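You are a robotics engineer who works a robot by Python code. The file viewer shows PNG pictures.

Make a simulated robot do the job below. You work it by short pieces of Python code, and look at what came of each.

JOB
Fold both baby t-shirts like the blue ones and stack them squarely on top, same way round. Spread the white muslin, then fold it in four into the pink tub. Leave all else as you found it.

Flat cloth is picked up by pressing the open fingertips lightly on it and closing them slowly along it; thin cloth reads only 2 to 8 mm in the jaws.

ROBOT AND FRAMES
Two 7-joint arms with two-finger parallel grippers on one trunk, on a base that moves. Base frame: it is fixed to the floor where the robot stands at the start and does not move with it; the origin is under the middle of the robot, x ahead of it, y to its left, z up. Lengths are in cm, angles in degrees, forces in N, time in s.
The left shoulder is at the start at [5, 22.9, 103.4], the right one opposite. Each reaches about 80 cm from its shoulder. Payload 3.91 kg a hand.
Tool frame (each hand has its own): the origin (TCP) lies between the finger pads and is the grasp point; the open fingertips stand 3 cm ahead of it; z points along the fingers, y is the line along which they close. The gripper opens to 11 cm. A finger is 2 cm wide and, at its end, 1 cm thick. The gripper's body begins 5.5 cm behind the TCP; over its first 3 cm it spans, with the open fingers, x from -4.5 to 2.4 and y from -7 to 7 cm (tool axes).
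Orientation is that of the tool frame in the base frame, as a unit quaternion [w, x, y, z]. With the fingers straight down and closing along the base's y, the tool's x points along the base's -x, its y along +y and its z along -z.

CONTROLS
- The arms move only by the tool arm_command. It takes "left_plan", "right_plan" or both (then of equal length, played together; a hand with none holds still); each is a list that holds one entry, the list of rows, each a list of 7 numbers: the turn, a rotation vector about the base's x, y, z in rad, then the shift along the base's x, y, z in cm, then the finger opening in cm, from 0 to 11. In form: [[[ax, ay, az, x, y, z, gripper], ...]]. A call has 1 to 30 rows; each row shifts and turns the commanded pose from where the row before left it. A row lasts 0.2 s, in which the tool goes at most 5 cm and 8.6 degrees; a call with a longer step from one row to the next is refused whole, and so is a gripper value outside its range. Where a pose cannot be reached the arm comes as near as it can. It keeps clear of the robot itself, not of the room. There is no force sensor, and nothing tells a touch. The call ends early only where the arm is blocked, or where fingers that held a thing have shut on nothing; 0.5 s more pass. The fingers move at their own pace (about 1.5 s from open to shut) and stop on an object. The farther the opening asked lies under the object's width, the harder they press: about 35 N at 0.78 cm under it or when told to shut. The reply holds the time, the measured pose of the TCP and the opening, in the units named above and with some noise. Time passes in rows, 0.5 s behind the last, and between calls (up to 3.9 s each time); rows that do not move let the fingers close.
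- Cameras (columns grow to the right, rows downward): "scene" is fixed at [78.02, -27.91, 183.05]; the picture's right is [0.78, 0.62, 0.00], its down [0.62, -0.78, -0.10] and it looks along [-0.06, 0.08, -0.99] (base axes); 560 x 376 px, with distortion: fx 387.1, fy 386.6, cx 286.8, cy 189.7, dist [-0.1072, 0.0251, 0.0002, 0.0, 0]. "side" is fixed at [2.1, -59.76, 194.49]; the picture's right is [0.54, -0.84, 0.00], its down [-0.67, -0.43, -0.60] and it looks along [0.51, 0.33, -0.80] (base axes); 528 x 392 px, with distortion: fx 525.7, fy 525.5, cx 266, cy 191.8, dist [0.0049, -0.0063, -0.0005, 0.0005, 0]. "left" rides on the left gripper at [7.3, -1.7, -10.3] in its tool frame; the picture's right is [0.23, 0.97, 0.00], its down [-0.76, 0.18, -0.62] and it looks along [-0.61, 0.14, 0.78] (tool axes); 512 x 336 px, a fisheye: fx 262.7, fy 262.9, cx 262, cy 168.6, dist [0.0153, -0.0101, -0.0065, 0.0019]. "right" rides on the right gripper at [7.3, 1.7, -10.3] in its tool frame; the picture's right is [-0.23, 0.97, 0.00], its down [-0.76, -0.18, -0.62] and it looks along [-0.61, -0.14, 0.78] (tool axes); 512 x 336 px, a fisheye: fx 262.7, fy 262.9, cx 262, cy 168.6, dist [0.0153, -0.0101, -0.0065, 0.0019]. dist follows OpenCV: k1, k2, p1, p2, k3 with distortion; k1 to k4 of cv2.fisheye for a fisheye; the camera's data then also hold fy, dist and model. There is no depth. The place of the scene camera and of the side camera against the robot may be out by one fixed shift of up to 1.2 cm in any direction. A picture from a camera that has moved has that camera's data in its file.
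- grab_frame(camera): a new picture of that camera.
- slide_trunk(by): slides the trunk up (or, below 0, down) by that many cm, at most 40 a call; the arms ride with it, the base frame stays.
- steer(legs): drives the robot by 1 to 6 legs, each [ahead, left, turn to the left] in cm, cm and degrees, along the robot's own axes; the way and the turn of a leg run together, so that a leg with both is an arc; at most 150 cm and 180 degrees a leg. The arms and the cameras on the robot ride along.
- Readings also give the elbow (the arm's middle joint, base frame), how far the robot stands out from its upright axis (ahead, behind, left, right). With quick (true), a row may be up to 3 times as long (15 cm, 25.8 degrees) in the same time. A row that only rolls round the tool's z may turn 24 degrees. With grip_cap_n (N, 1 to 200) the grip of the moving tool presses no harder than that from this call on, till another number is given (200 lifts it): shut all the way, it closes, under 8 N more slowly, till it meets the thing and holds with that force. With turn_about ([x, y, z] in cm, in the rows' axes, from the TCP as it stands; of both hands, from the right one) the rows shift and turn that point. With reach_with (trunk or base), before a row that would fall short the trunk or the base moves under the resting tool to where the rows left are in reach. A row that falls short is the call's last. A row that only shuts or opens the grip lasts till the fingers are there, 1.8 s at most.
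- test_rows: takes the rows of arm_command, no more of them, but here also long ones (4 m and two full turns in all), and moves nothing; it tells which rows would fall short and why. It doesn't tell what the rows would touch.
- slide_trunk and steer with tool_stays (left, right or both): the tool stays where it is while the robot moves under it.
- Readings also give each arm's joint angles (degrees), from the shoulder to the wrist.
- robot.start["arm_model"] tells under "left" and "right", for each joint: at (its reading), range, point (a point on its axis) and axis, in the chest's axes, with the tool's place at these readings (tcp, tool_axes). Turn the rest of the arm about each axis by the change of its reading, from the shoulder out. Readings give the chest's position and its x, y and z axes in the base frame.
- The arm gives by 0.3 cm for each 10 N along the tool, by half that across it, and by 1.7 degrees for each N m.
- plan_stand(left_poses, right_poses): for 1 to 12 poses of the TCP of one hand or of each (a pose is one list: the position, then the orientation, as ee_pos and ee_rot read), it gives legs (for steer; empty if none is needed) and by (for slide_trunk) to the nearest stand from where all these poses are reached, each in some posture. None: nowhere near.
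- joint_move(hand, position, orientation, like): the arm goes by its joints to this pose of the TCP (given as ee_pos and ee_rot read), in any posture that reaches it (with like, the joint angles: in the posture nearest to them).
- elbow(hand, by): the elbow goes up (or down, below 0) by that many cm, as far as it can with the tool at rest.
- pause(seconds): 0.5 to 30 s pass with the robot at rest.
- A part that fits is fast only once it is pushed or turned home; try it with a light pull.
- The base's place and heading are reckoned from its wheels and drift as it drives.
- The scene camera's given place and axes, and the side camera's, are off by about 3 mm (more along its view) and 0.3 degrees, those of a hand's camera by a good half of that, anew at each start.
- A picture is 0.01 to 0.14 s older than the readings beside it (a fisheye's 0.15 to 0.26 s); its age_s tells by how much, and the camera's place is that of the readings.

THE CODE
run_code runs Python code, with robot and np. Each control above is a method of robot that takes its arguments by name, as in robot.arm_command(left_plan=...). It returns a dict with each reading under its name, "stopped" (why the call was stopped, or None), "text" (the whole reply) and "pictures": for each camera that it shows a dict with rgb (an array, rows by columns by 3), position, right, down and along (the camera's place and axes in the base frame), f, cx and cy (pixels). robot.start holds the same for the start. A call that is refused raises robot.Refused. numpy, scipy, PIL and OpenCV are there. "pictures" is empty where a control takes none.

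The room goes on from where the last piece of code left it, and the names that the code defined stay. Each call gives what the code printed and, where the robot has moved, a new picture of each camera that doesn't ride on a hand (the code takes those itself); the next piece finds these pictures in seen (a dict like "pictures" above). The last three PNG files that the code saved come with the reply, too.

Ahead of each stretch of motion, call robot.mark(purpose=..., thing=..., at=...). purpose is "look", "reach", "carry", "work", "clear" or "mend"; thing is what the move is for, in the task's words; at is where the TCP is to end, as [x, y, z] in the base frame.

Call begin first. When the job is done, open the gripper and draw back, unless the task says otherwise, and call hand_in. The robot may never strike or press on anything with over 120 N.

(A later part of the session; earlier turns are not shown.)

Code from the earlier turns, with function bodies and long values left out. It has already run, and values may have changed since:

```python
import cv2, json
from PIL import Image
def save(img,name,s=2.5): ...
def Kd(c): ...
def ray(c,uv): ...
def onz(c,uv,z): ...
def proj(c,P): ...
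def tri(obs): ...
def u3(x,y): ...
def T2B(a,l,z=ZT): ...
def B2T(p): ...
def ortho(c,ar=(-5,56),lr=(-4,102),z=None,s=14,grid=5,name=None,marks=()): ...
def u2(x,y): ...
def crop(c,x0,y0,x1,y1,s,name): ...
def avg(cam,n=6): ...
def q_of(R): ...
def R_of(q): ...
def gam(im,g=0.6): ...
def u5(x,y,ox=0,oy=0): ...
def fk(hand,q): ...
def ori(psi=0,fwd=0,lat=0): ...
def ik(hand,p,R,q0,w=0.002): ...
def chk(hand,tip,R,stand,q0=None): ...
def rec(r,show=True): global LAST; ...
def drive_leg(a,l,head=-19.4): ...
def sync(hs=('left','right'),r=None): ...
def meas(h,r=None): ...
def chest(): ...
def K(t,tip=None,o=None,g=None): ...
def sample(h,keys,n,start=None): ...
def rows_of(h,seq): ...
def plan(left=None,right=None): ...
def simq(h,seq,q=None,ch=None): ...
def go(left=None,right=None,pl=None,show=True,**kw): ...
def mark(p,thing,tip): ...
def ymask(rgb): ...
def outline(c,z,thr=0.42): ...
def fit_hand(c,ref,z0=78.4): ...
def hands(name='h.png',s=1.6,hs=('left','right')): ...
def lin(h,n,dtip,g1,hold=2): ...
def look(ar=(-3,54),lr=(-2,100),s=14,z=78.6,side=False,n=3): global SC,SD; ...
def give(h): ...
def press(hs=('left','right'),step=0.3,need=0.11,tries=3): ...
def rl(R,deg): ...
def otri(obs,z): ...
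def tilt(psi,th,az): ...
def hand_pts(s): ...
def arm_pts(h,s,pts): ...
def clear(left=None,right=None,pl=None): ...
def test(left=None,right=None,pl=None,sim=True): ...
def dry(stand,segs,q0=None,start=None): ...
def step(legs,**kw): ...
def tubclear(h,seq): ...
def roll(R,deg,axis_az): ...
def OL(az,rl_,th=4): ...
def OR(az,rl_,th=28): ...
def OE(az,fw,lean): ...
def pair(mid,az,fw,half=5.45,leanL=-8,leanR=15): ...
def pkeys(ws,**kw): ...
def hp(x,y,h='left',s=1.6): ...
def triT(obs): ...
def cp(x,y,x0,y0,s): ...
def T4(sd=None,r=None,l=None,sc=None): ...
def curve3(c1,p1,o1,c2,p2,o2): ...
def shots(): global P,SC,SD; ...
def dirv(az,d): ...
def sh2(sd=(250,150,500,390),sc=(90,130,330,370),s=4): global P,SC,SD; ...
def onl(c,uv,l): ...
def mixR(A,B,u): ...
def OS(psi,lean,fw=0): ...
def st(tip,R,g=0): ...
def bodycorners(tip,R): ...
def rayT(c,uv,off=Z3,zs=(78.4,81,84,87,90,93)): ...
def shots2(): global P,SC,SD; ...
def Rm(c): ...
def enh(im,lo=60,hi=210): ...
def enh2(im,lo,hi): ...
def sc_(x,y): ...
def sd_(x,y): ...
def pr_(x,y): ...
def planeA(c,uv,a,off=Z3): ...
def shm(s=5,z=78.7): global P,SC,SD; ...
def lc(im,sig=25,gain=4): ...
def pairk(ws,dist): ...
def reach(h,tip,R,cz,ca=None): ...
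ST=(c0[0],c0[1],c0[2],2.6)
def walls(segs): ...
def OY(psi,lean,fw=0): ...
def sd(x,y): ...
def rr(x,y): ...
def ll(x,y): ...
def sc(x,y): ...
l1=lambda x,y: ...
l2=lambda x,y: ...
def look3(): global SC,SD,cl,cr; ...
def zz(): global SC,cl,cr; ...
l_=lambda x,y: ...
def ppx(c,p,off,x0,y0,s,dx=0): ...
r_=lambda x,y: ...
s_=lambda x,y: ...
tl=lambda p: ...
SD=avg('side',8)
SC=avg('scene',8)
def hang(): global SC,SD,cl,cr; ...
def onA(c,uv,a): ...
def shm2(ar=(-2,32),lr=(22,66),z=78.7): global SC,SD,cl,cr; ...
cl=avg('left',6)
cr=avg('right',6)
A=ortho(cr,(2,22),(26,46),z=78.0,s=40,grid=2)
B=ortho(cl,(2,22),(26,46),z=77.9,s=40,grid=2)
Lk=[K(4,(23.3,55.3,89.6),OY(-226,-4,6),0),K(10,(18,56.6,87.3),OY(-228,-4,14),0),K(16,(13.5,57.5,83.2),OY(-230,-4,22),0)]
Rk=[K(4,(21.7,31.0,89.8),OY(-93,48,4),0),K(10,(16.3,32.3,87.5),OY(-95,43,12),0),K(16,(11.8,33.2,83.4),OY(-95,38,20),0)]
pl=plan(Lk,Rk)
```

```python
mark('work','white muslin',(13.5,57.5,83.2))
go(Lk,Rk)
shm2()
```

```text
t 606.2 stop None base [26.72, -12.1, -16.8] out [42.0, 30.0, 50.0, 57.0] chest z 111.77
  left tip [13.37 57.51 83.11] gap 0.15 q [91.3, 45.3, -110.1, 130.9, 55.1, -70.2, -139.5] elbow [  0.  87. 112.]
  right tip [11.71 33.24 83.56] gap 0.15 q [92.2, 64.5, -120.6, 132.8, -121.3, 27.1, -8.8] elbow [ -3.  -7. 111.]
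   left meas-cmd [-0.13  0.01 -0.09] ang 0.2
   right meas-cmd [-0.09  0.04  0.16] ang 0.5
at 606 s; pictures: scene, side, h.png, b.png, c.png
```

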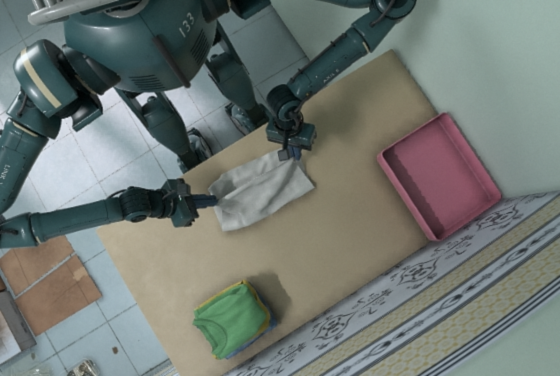

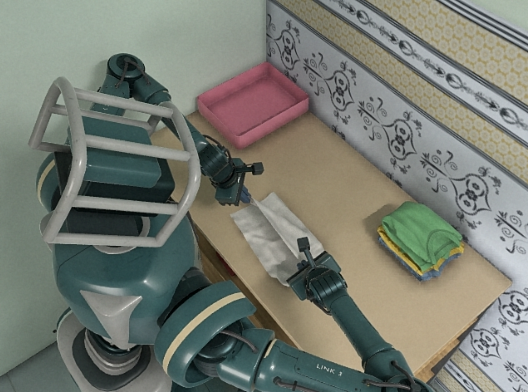

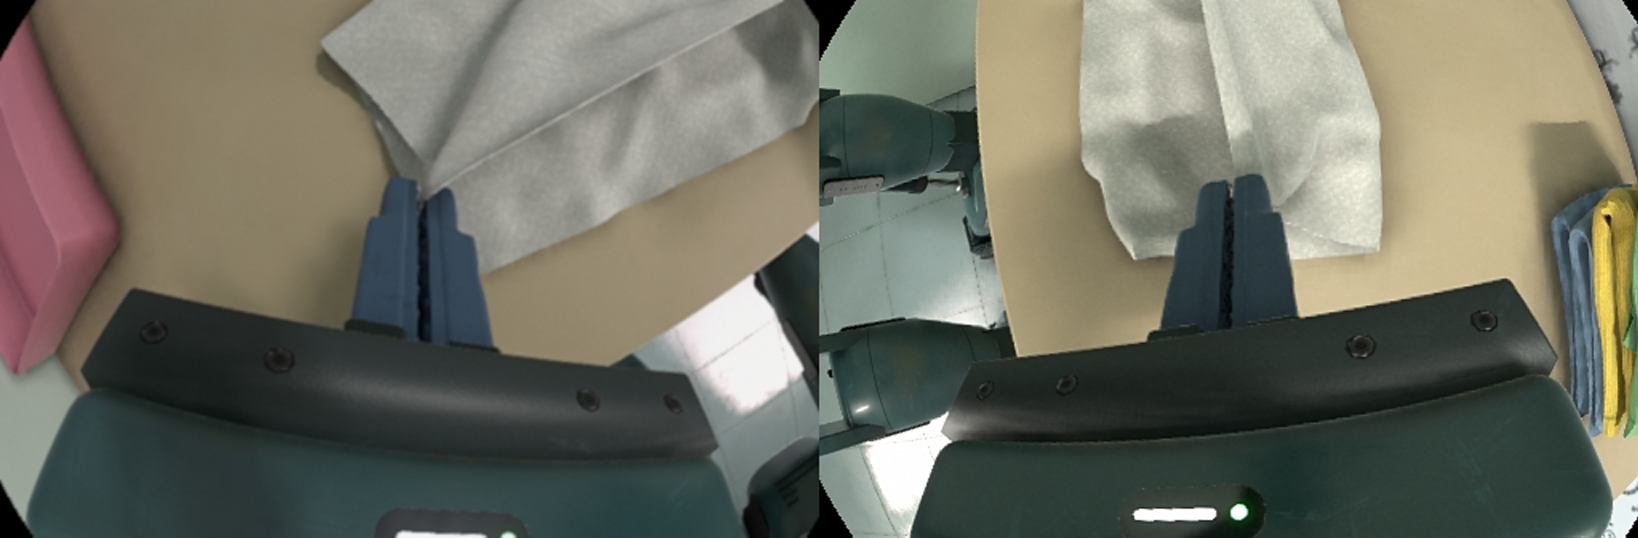

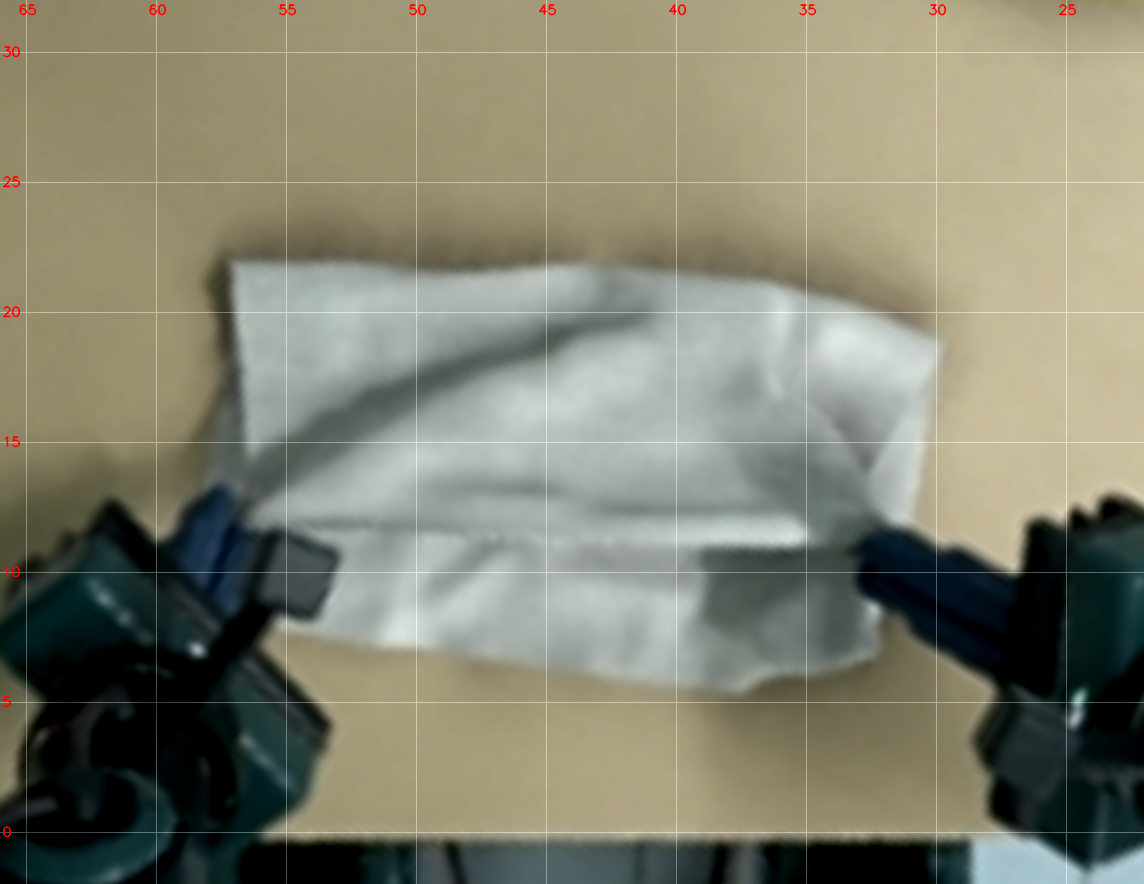

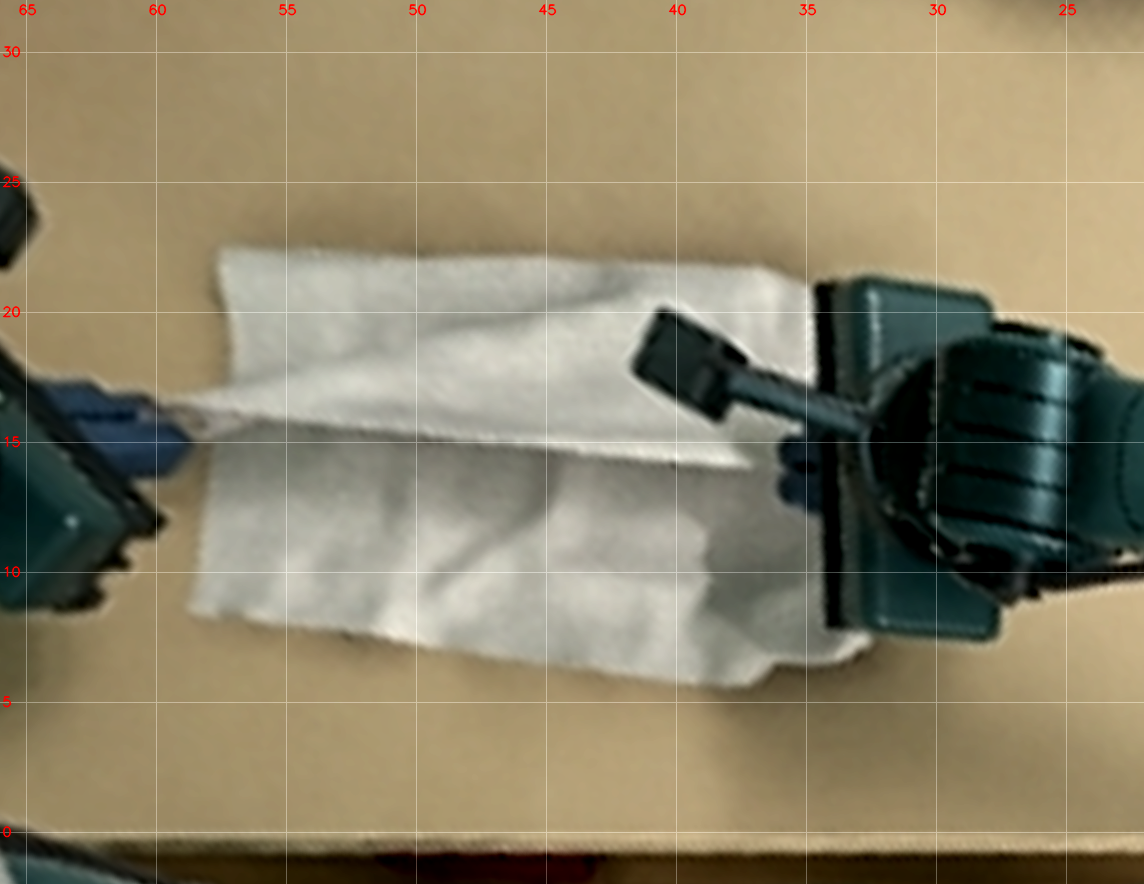

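```python
Lk=[K(7,(10.7,57.9,80.0),OY(-230,-4,28),0)]
Rk=[K(7,(8.6,33.5,80.3),OY(-95,35,23),0)]
test(Lk,Rk)
mark('work','white muslin',(10.7,57.9,80.0))
go(Lk,Rk)
shm2()
```

```text
left rows 7 max step 0.8 max turn 0.9
  ik err 0.0 end q [  84.   47. -115.  137.   36.  -73. -130.] elbow l range 88 88 end elbow [ -0.  88. 109.]
right rows 7 max step 0.81 max turn 0.6
  ik err 0.0 end q [  79.   65. -116.  137. -147.   34.    7.] elbow l range -7 -7 end elbow [ -4.  -7. 108.]
every row is in reach
clear: arms 18.0 (row 6), left wall 4.1, back wall 35.9, lowest body z 82.7
t 608.0 stop None base [26.72, -12.1, -16.8] out [38.0, 30.0, 51.0, 56.0] chest z 111.77
  left tip [10.54 57.86 79.88] gap 0.15 q [84.1, 46.2, -115.1, 136.9, 35.7, -72.9, -129.8] elbow [ -0.  88. 109.]
  right tip [ 8.53 33.57 80.37] gap 0.15 q [77.9, 64.8, -115.2, 137.6, -147.0, 34.2, 6.8] elbow [ -4.  -7. 108.]
   left meas-cmd [-0.16 -0.04 -0.12] ang 0.3
   right meas-cmd [-0.07  0.07  0.07] ang 0.4
at 608 s; pictures: scene, side, h.png, b.png, c.png
```

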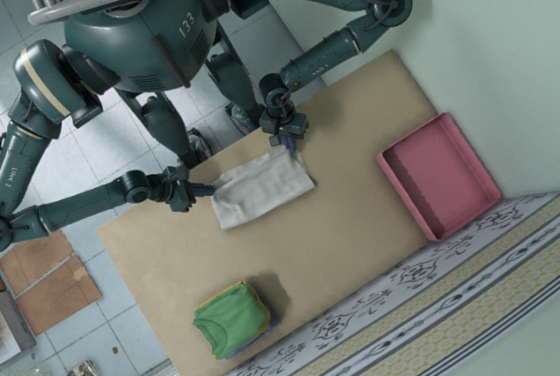

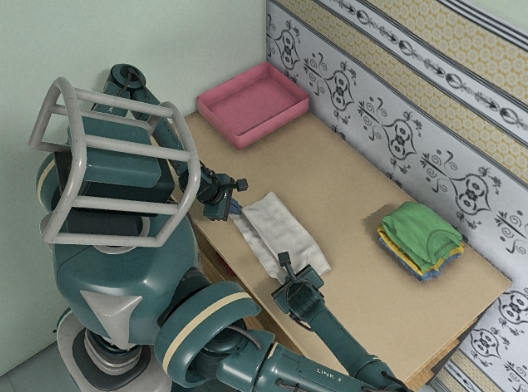

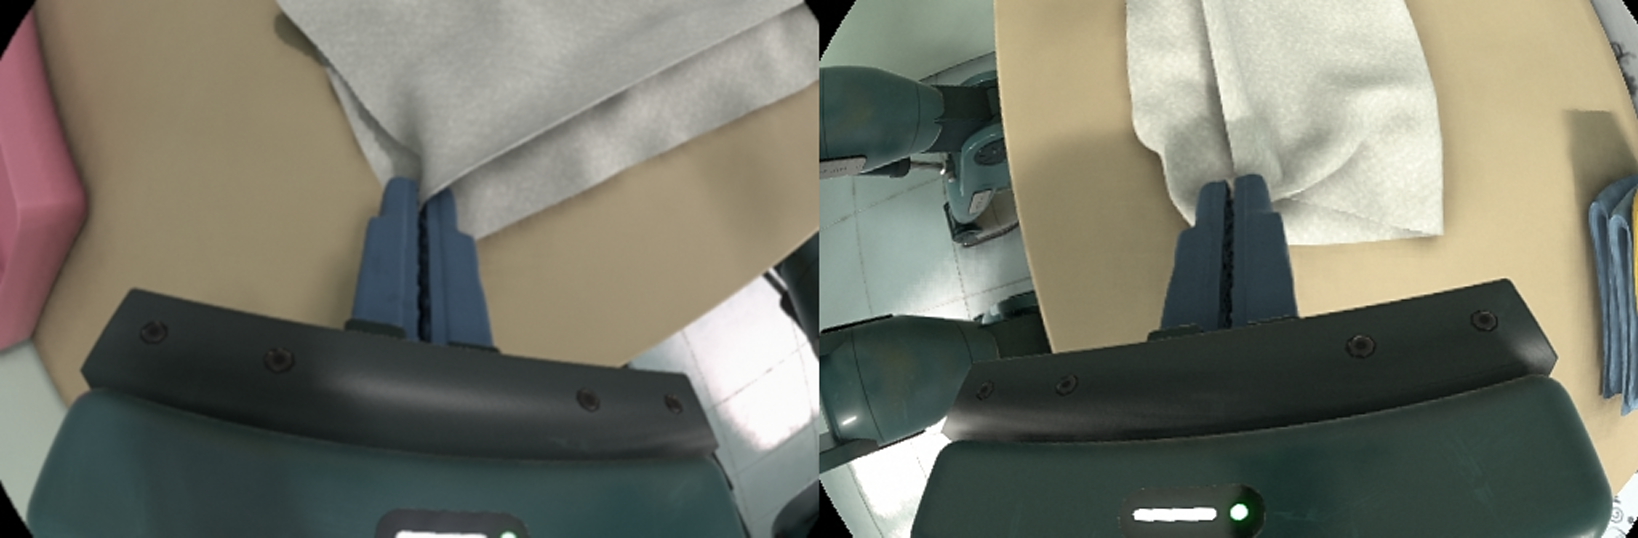

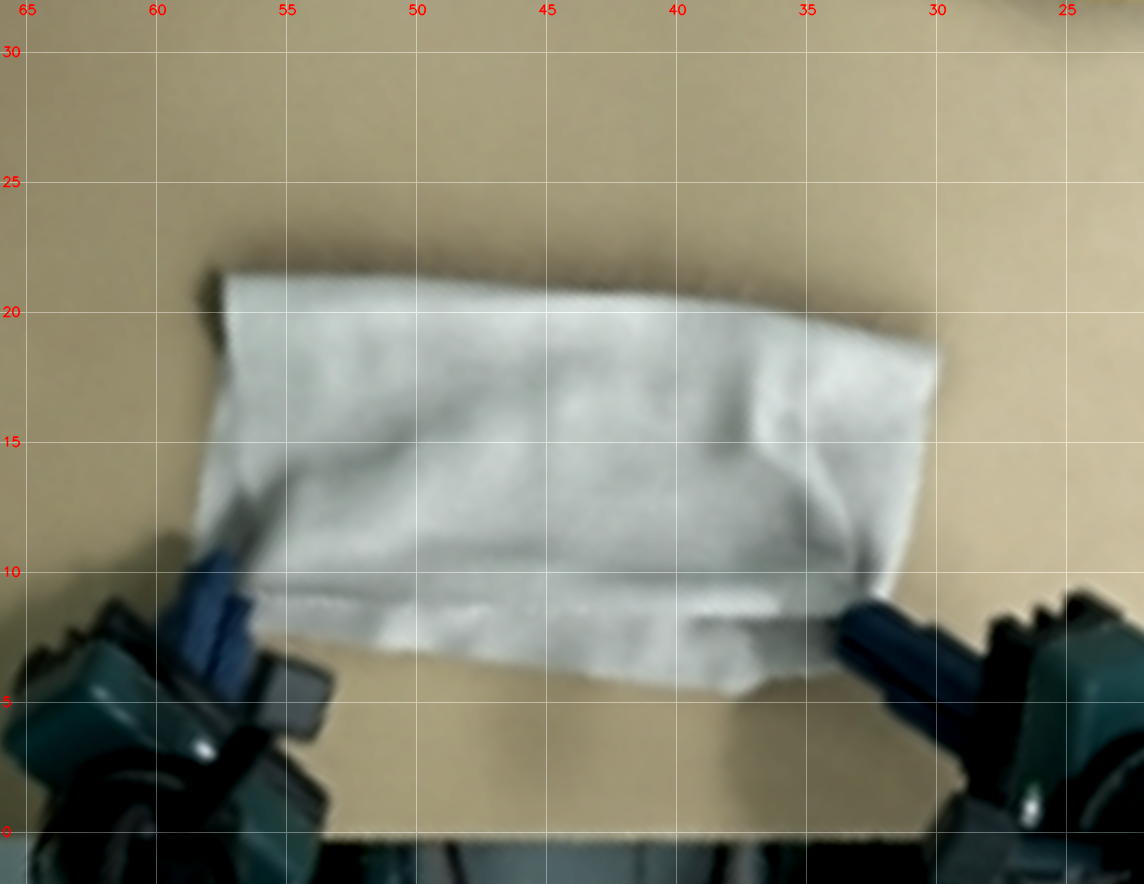

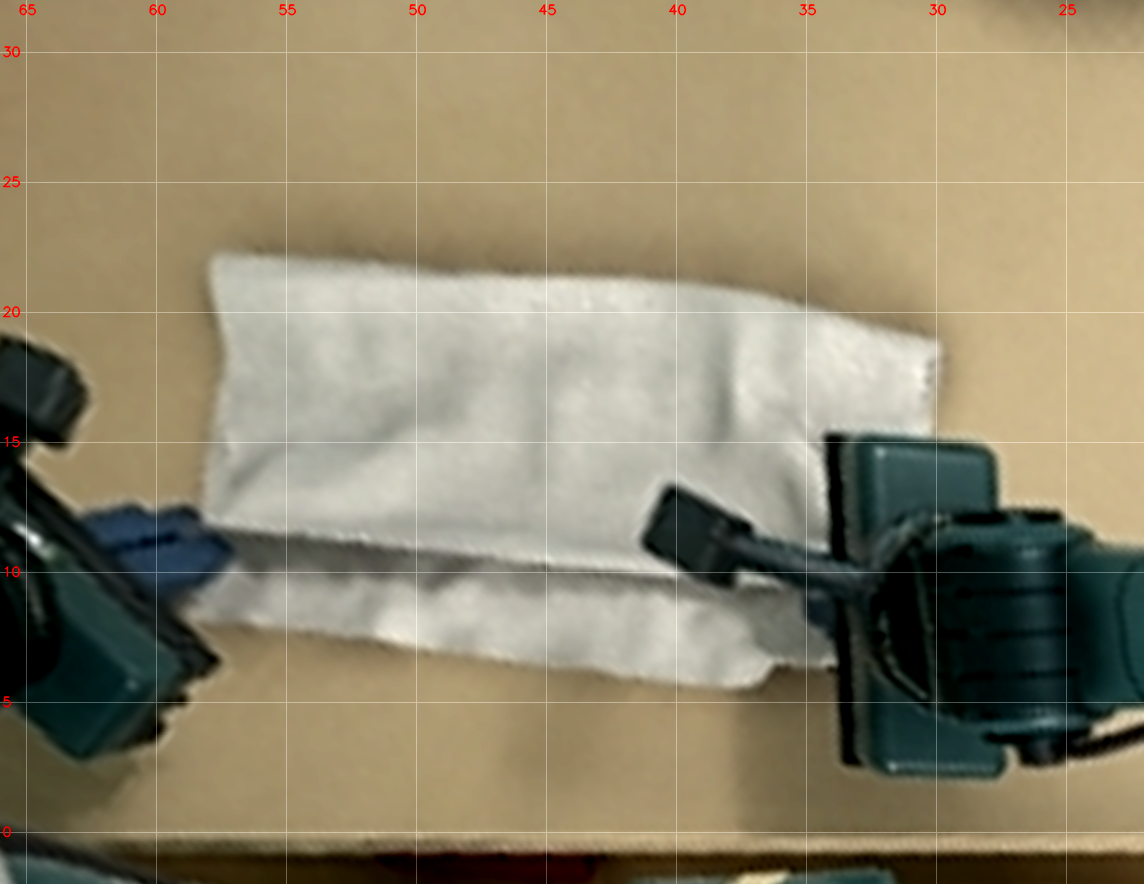

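```python
RL=OY(-230,-4,28); RR=OY(-95,35,23)
Lk=[K(3,(10.4,57.8,79.6),RL,0),K(4,(10.4,57.8,79.6),RL,0),K(8,(9.7,57.9,79.9),RL,2.6),K(9,(9.7,57.9,79.9),RL,2.6)]
Rk=[K(3,(7.5,33.3,80.0),RR,0),K(4,(7.5,33.3,80.0),RR,0),K(8,(6.7,33.1,80.4),RR,2.6),K(9,(6.7,33.1,80.4),RR,2.6)]
test(Lk,Rk)
mark('clear','white muslin',(9.7,57.9,79.9))
go(Lk,Rk)
shm2()
```

```text
left rows 9 max step 0.26 max turn 0.0
  ik err 0.0 end q [  84.   47. -116.  139.   34.  -74. -129.] elbow l range 88 88 end elbow [ -0.  88. 108.]
right rows 9 max step 0.6 max turn 0.0
  ik err 0.0 end q [  76.   67. -116.  141. -150.   35.    8.] elbow l range -7 -7 end elbow [ -5.  -7. 108.]
every row is in reach
clear: arms 18.2 (row 0), left wall 4.0, back wall 39.8, lowest body z 82.4
t 610.6 stop None base [26.72, -12.1, -16.8] out [38.0, 30.0, 51.0, 57.0] chest z 111.5
  left tip [ 9.57 57.88 79.77] gap 2.63 q [84.6, 46.2, -116.2, 138.7, 35.0, -74.0, -128.2] elbow [ -0.  88. 108.]
  right tip [ 6.68 33.08 80.45] gap 2.62 q [79.4, 66.8, -118.3, 141.1, -150.2, 35.1, 9.0] elbow [ -5.  -7. 108.]
   left meas-cmd [-0.13 -0.02 -0.13] ang 0.3
   right meas-cmd [-0.02 -0.02  0.05] ang 0.6
at 611 s; pictures: scene, side, h.png, b.png, c.png
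```

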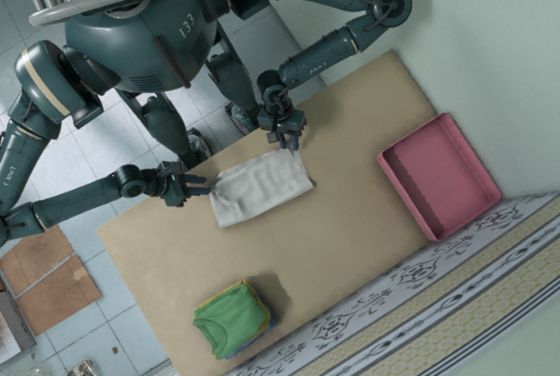

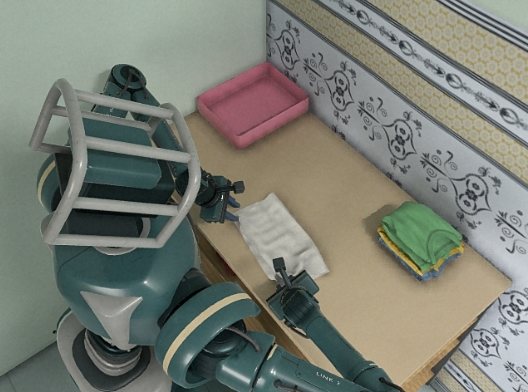

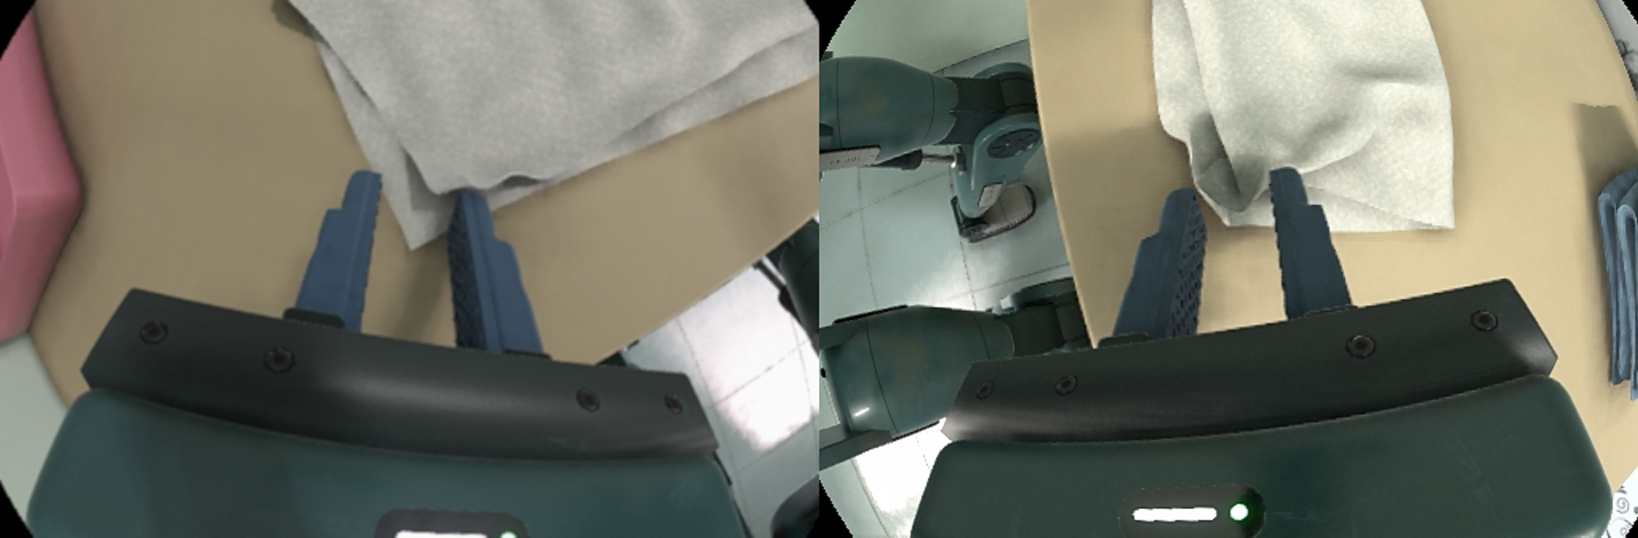

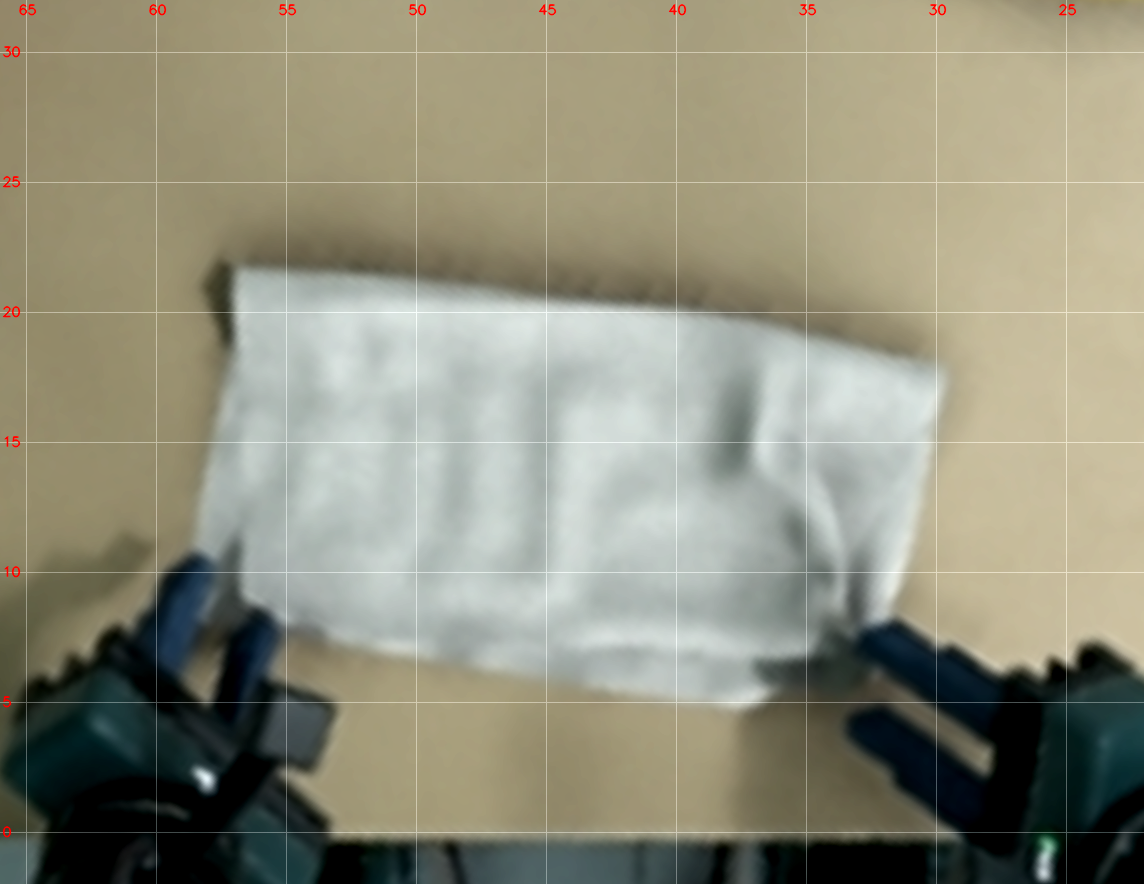

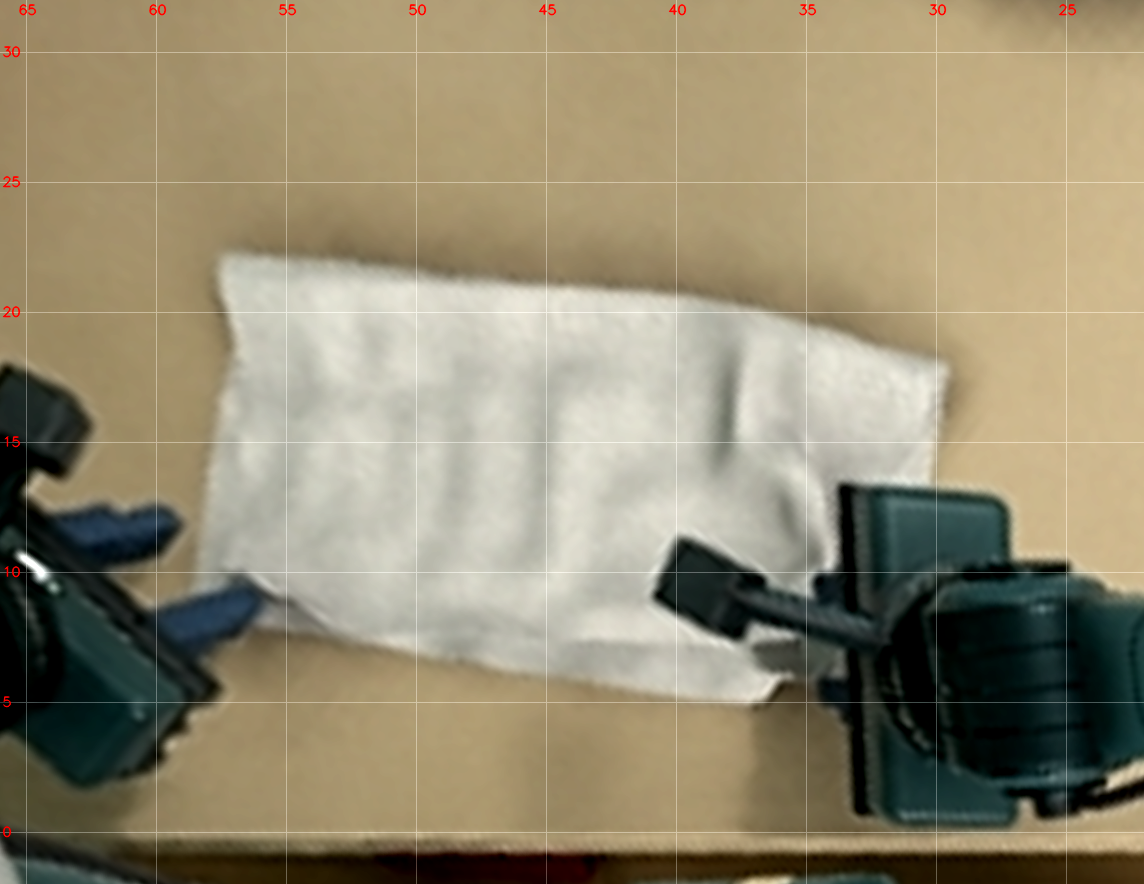

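```python
SC=avg('scene',10); SD=avg('side',10)
SC_tub0,SD_tub0=SC,SD
A=ortho(SC,(18,56),(68,102),z=85.0,s=24,grid=2); B=ortho(SD,(18,56),(68,102),z=85.0,s=24,grid=2)
Image.fromarray(np.hstack([enh(A,20,200),enh(B,20,200)])).save('a.png')
A=ortho(SC,(18,56),(68,102),z=78.6,s=24,grid=2); B=ortho(SD,(18,56),(68,102),z=78.6,s=24,grid=2)
Image.fromarray(np.hstack([enh(A,20,200),enh(B,20,200)])).save('b.png')
S0=robot.start['pictures']
A=ortho(S0['scene'],(18,56),(68,102),z=85.0,s=24,grid=2); B=ortho(S0['side'],(18,56),(68,102),z=85.0,s=24,grid=2)
Image.fromarray(np.hstack([enh(A,20,200),enh(B,20,200)])).save('c.png')
```

```text
at 611 s; pictures: a.png, b.png, c.png
```

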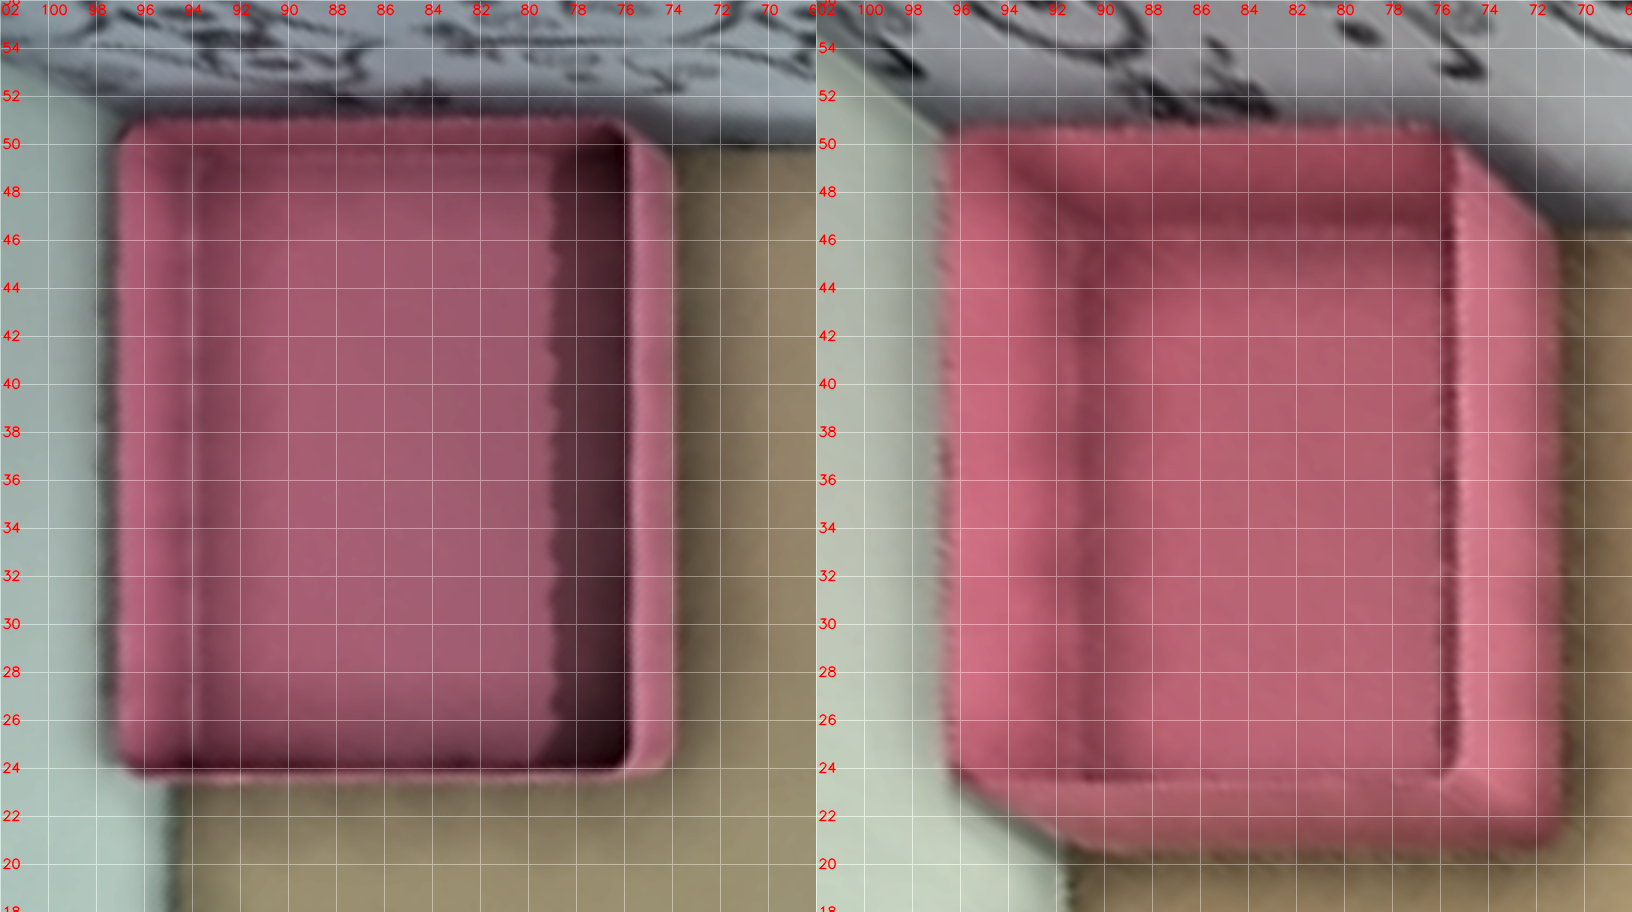

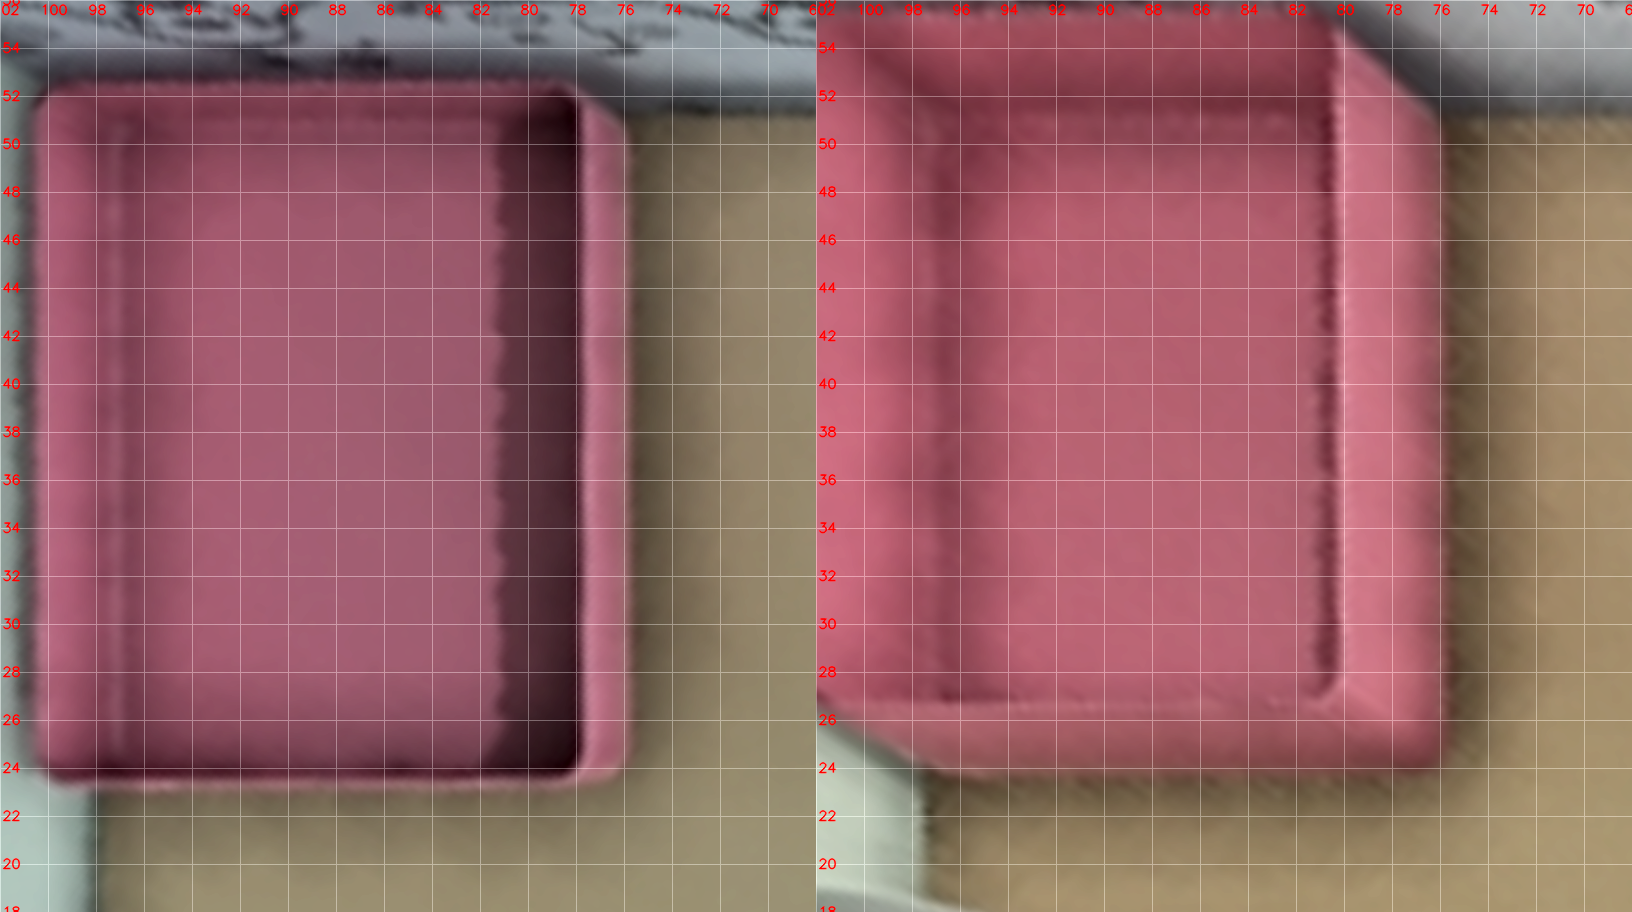

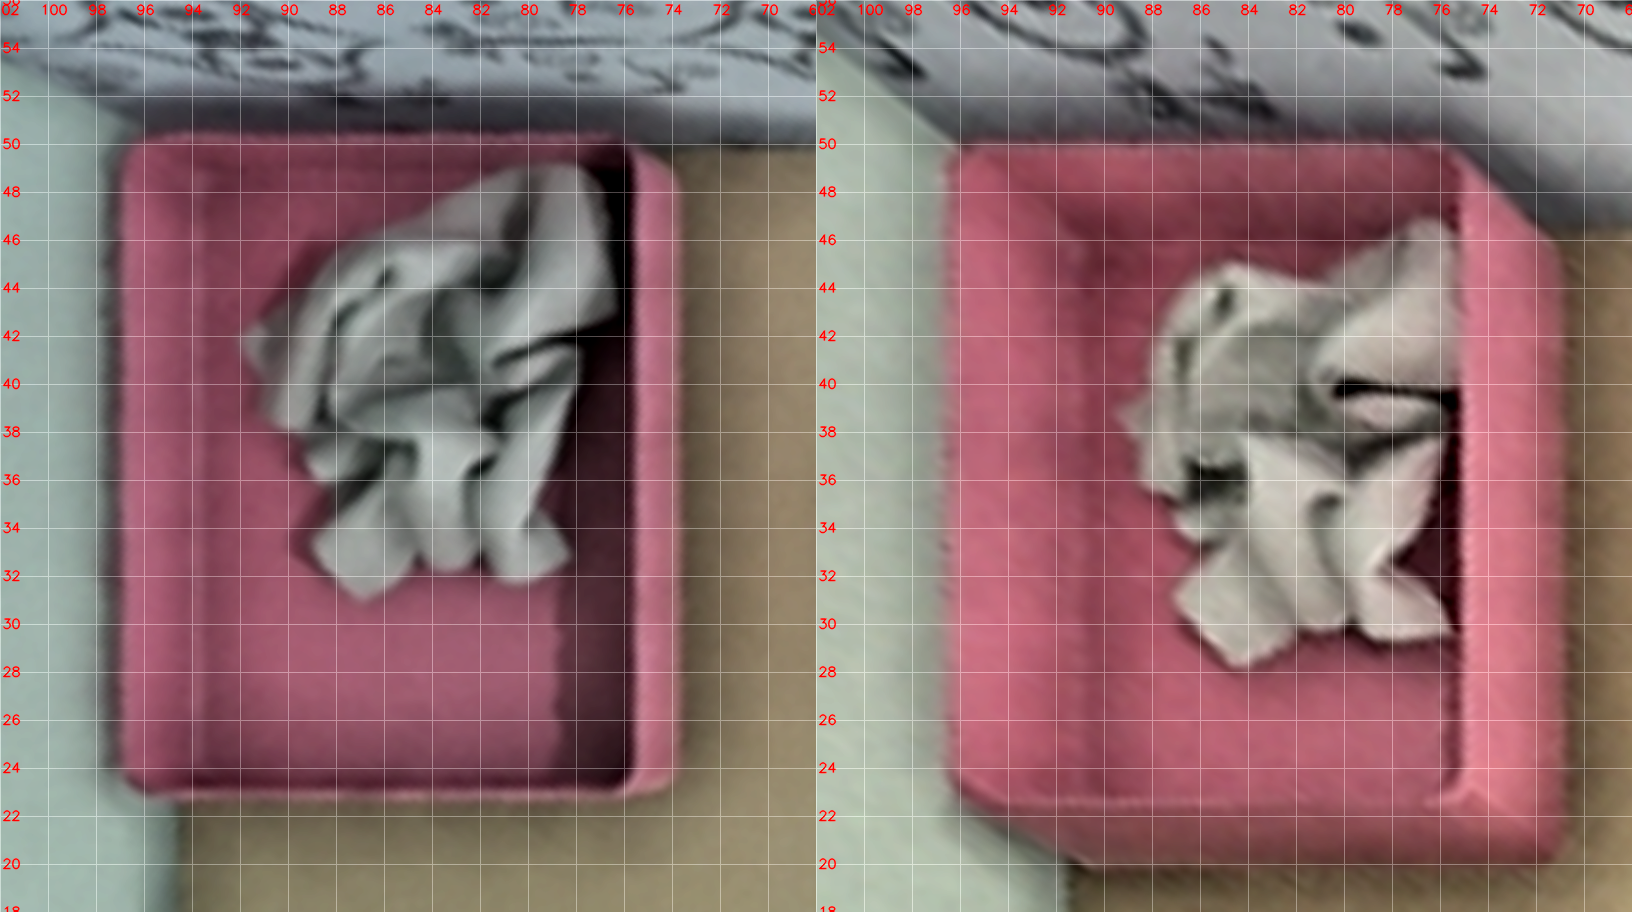

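```python
RT=OS(-180,0,16)
L1=[K(4,(10.5,58.5,84),OY(-224,-4,27),3),K(11,(22,67,90.5),OY(-200,-2,22),4.2),K(18,(37.3,77,88.5),RT,5)]
R1=[K(4,(7,32,84.5),OY(-97,33,18),2.8),K(12,(9,30,89),OY(-125,18,10),3),K(18,(10,31,89.5),OY(-150,10,12),3)]
L2=[K(4,(37.3,77,81.3),RT,5)]
L3=[K(14,(36.8,46.5,81.3),RT,0)]
L4=[K(4,(36.8,46.5,88),RT,3),K(11,(20.8,57.2,86),OS(-185,-3,-6),3),K(14,(20.6,57.2,78),OS(-185,-3,-8),3)]
R4=[K(4,(10,33,89),OY(-160,8,14),3),K(11,(9.8,57.2,84),OS(-185,-4,25),3),K(14,(9.8,57.4,78.4),OS(-185,-4,25),3)]
L5=[K(8,(21,52,92),OS(-185,-3,-8),0),K(16,(24,52,106),OY(-150,-6,0),0),K(24,(29,61.6,110),OY(-90,-10,20),0)]
R5=[K(8,(10.2,52,92.3),OS(-185,-4,25),0),K(16,(15,45.5,106.3),OY(-150,12,18),0),K(24,(29,50.6,110.3),OY(-90,17,24),0)]
L6=[K(3,(29.5,61.6,106),OY(-90,-10,22),0),K(13,(42,61.6,92),OY(-90,-10,34),0)]
R6=[K(3,(29.5,50.6,106.3),OY(-90,17,26),0),K(13,(42,50.6,92.3),OY(-90,17,38),0)]
L7=[K(12,(30.3,61.6,80.5),OY(-90,-8,24),0)]
R7=[K(12,(30.3,50.6,80.8),OY(-90,15,24),0)]
dry(ST,[(L1,R1),(L2,None),(L3,None),(L4,R4),(L5,R5),(L6,R6),(L7,R7)]);
test(L1,R1)
```

```text
seg: arms 18.9(row 0) lwall 0.5 bwall 8.5 | left err 0.00 q [92, 40, -98, 63, 89, -70, -159] | right err 0.44 q [110, 50, -113, 137, -99, 66, 59]
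seg: arms 36.6(row 3) lwall 6.9 bwall 8.5 | left err 0.00 q [85, 38, -99, 60, 87, -62, -159] | right err 0.00 q [110, 50, -113, 137, -99, 66, 59]
seg: arms 14.4(row 13) lwall 7.9 bwall 8.5 | left err 0.00 q [85, 3, -101, 52, 81, -68, -129] | right err 0.00 q [110, 50, -113, 137, -99, 66, 59]
seg: arms 4.0(row 9) lwall 10.4 bwall 9.0 | left err 0.00 q [83, 29, -101, 85, 93, -78, -133] | right err 0.00 q [91, -20, -115, 89, -109, 80, 121]
seg: arms 3.0(row 19) lwall 7.2 bwall 18.6 | left err 0.00 q [115, 39, -92, 86, 101, -84, -46] | right err 0.00 q [109, 11, -83, 77, -91, 80, -23]
seg: arms 3.5(row 12) lwall 5.8 bwall 8.6 | left err 0.00 q [94, 32, -99, 72, 81, -51, -50] | right err 0.00 q [90, 6, -95, 62, -113, 52, -28]
seg: arms 2.5(row 11) lwall 6.4 bwall 9.2 | left err 0.00 q [88, 41, -107, 94, 70, -52, -32] | right err 0.00 q [82, 11, -100, 79, -116, 57, -12]
left rows 18 max step 2.98 max turn 3.5
  ik err 0.0 end q [  92.   40.  -98.   62.   89.  -70. -159.] elbow l range 85 92 end elbow [  2.  85. 112.]
right rows 18 max step 1.23 max turn 4.4
  ik err 0.43 end q [ 109.   51. -112.  137.  -99.   66.   59.] elbow l range -8 -2 end elbow [  2.  -2. 118.]
every row is in reach
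clear: arms 19.0 (row 0), left wall 0.5, back wall 8.5, lowest body z 84.2
at 611 s; pictures: scene, side
```

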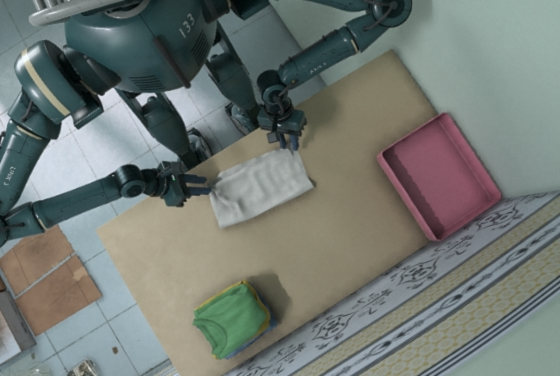

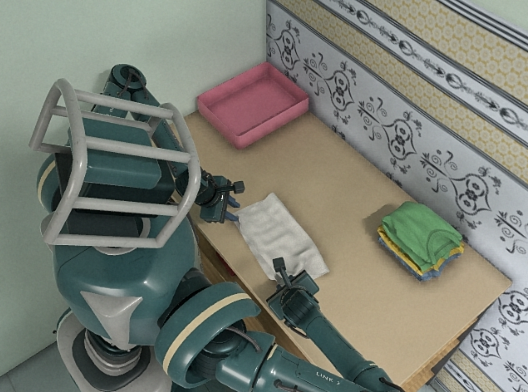

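```python
L1=[K(4,(11.5,57.3,84),OY(-224,-2,24),3),K(10,(26,59.5,90),OY(-204,0,18),4),K(15,(35,69,90),OY(-188,0,16),4.7),K(19,(37.3,77,88.5),RT,5)]
R1=[K(4,(7.6,32.3,84.5),OY(-97,32,16),2.8),K(12,(9.5,31,89),OY(-125,18,8),3),K(19,(10,33,89.5),OY(-155,8,12),3)]
test(L1,R1)
```

```text
left rows 19 max step 3.27 max turn 3.5
  ik err 0.0 end q [  91.   40.  -95.   62.   87.  -71. -159.] elbow l range 84 88 end elbow [  2.  85. 112.]
right rows 19 max step 1.26 max turn 4.4
  ik err 0.0 end q [ 106.   45. -108.  135. -100.   70.   69.] elbow l range -7 1 end elbow [  4.   1. 117.]
every row is in reach
clear: arms 17.8 (row 5), left wall 4.4, back wall 8.5, lowest body z 84.3
at 611 s; pictures: scene, side
```

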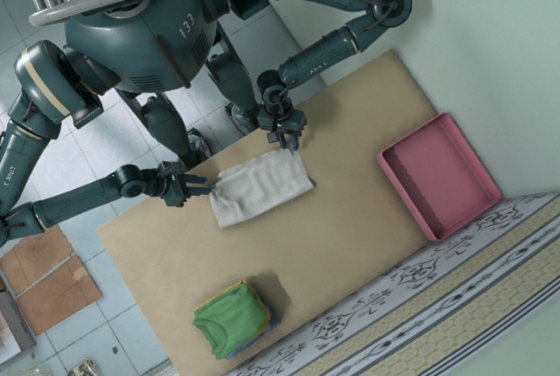

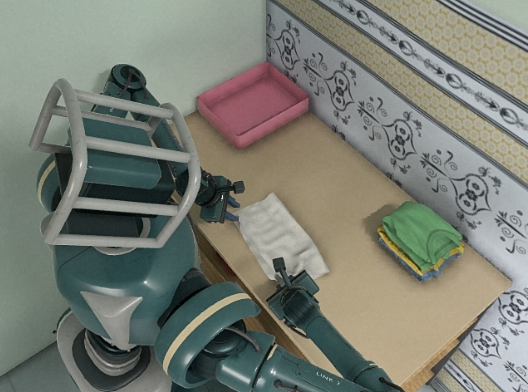

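```python
mark('reach','pink tub',(37.3,77,88.5))
go(L1,R1)
shm2()
A=ortho(cl,(24,52),(66,90),z=83.8,s=30,grid=2); Image.fromarray(enh(A,20,200)).save('c.png')
```

```text
t 614.9 stop None base [26.72, -12.09, -16.8] out [70.0, 30.0, 47.0, 50.0] chest z 111.32
  left tip [37.2  77.01 88.38] gap 5.04 q [90.9, 40.2, -95.5, 62.8, 87.4, -70.9, -159.2] elbow [  2.  85. 112.]
  right tip [ 9.99 33.01 89.57] gap 2.92 q [106.9, 44.7, -108.6, 135.0, -98.6, 69.3, 68.7] elbow [  4.   1. 118.]
   left meas-cmd [-0.1   0.01 -0.12] ang 0.2
   right meas-cmd [-0.01  0.01  0.07] ang 0.4
at 615 s; pictures: scene, side, h.png, b.png, c.png
```

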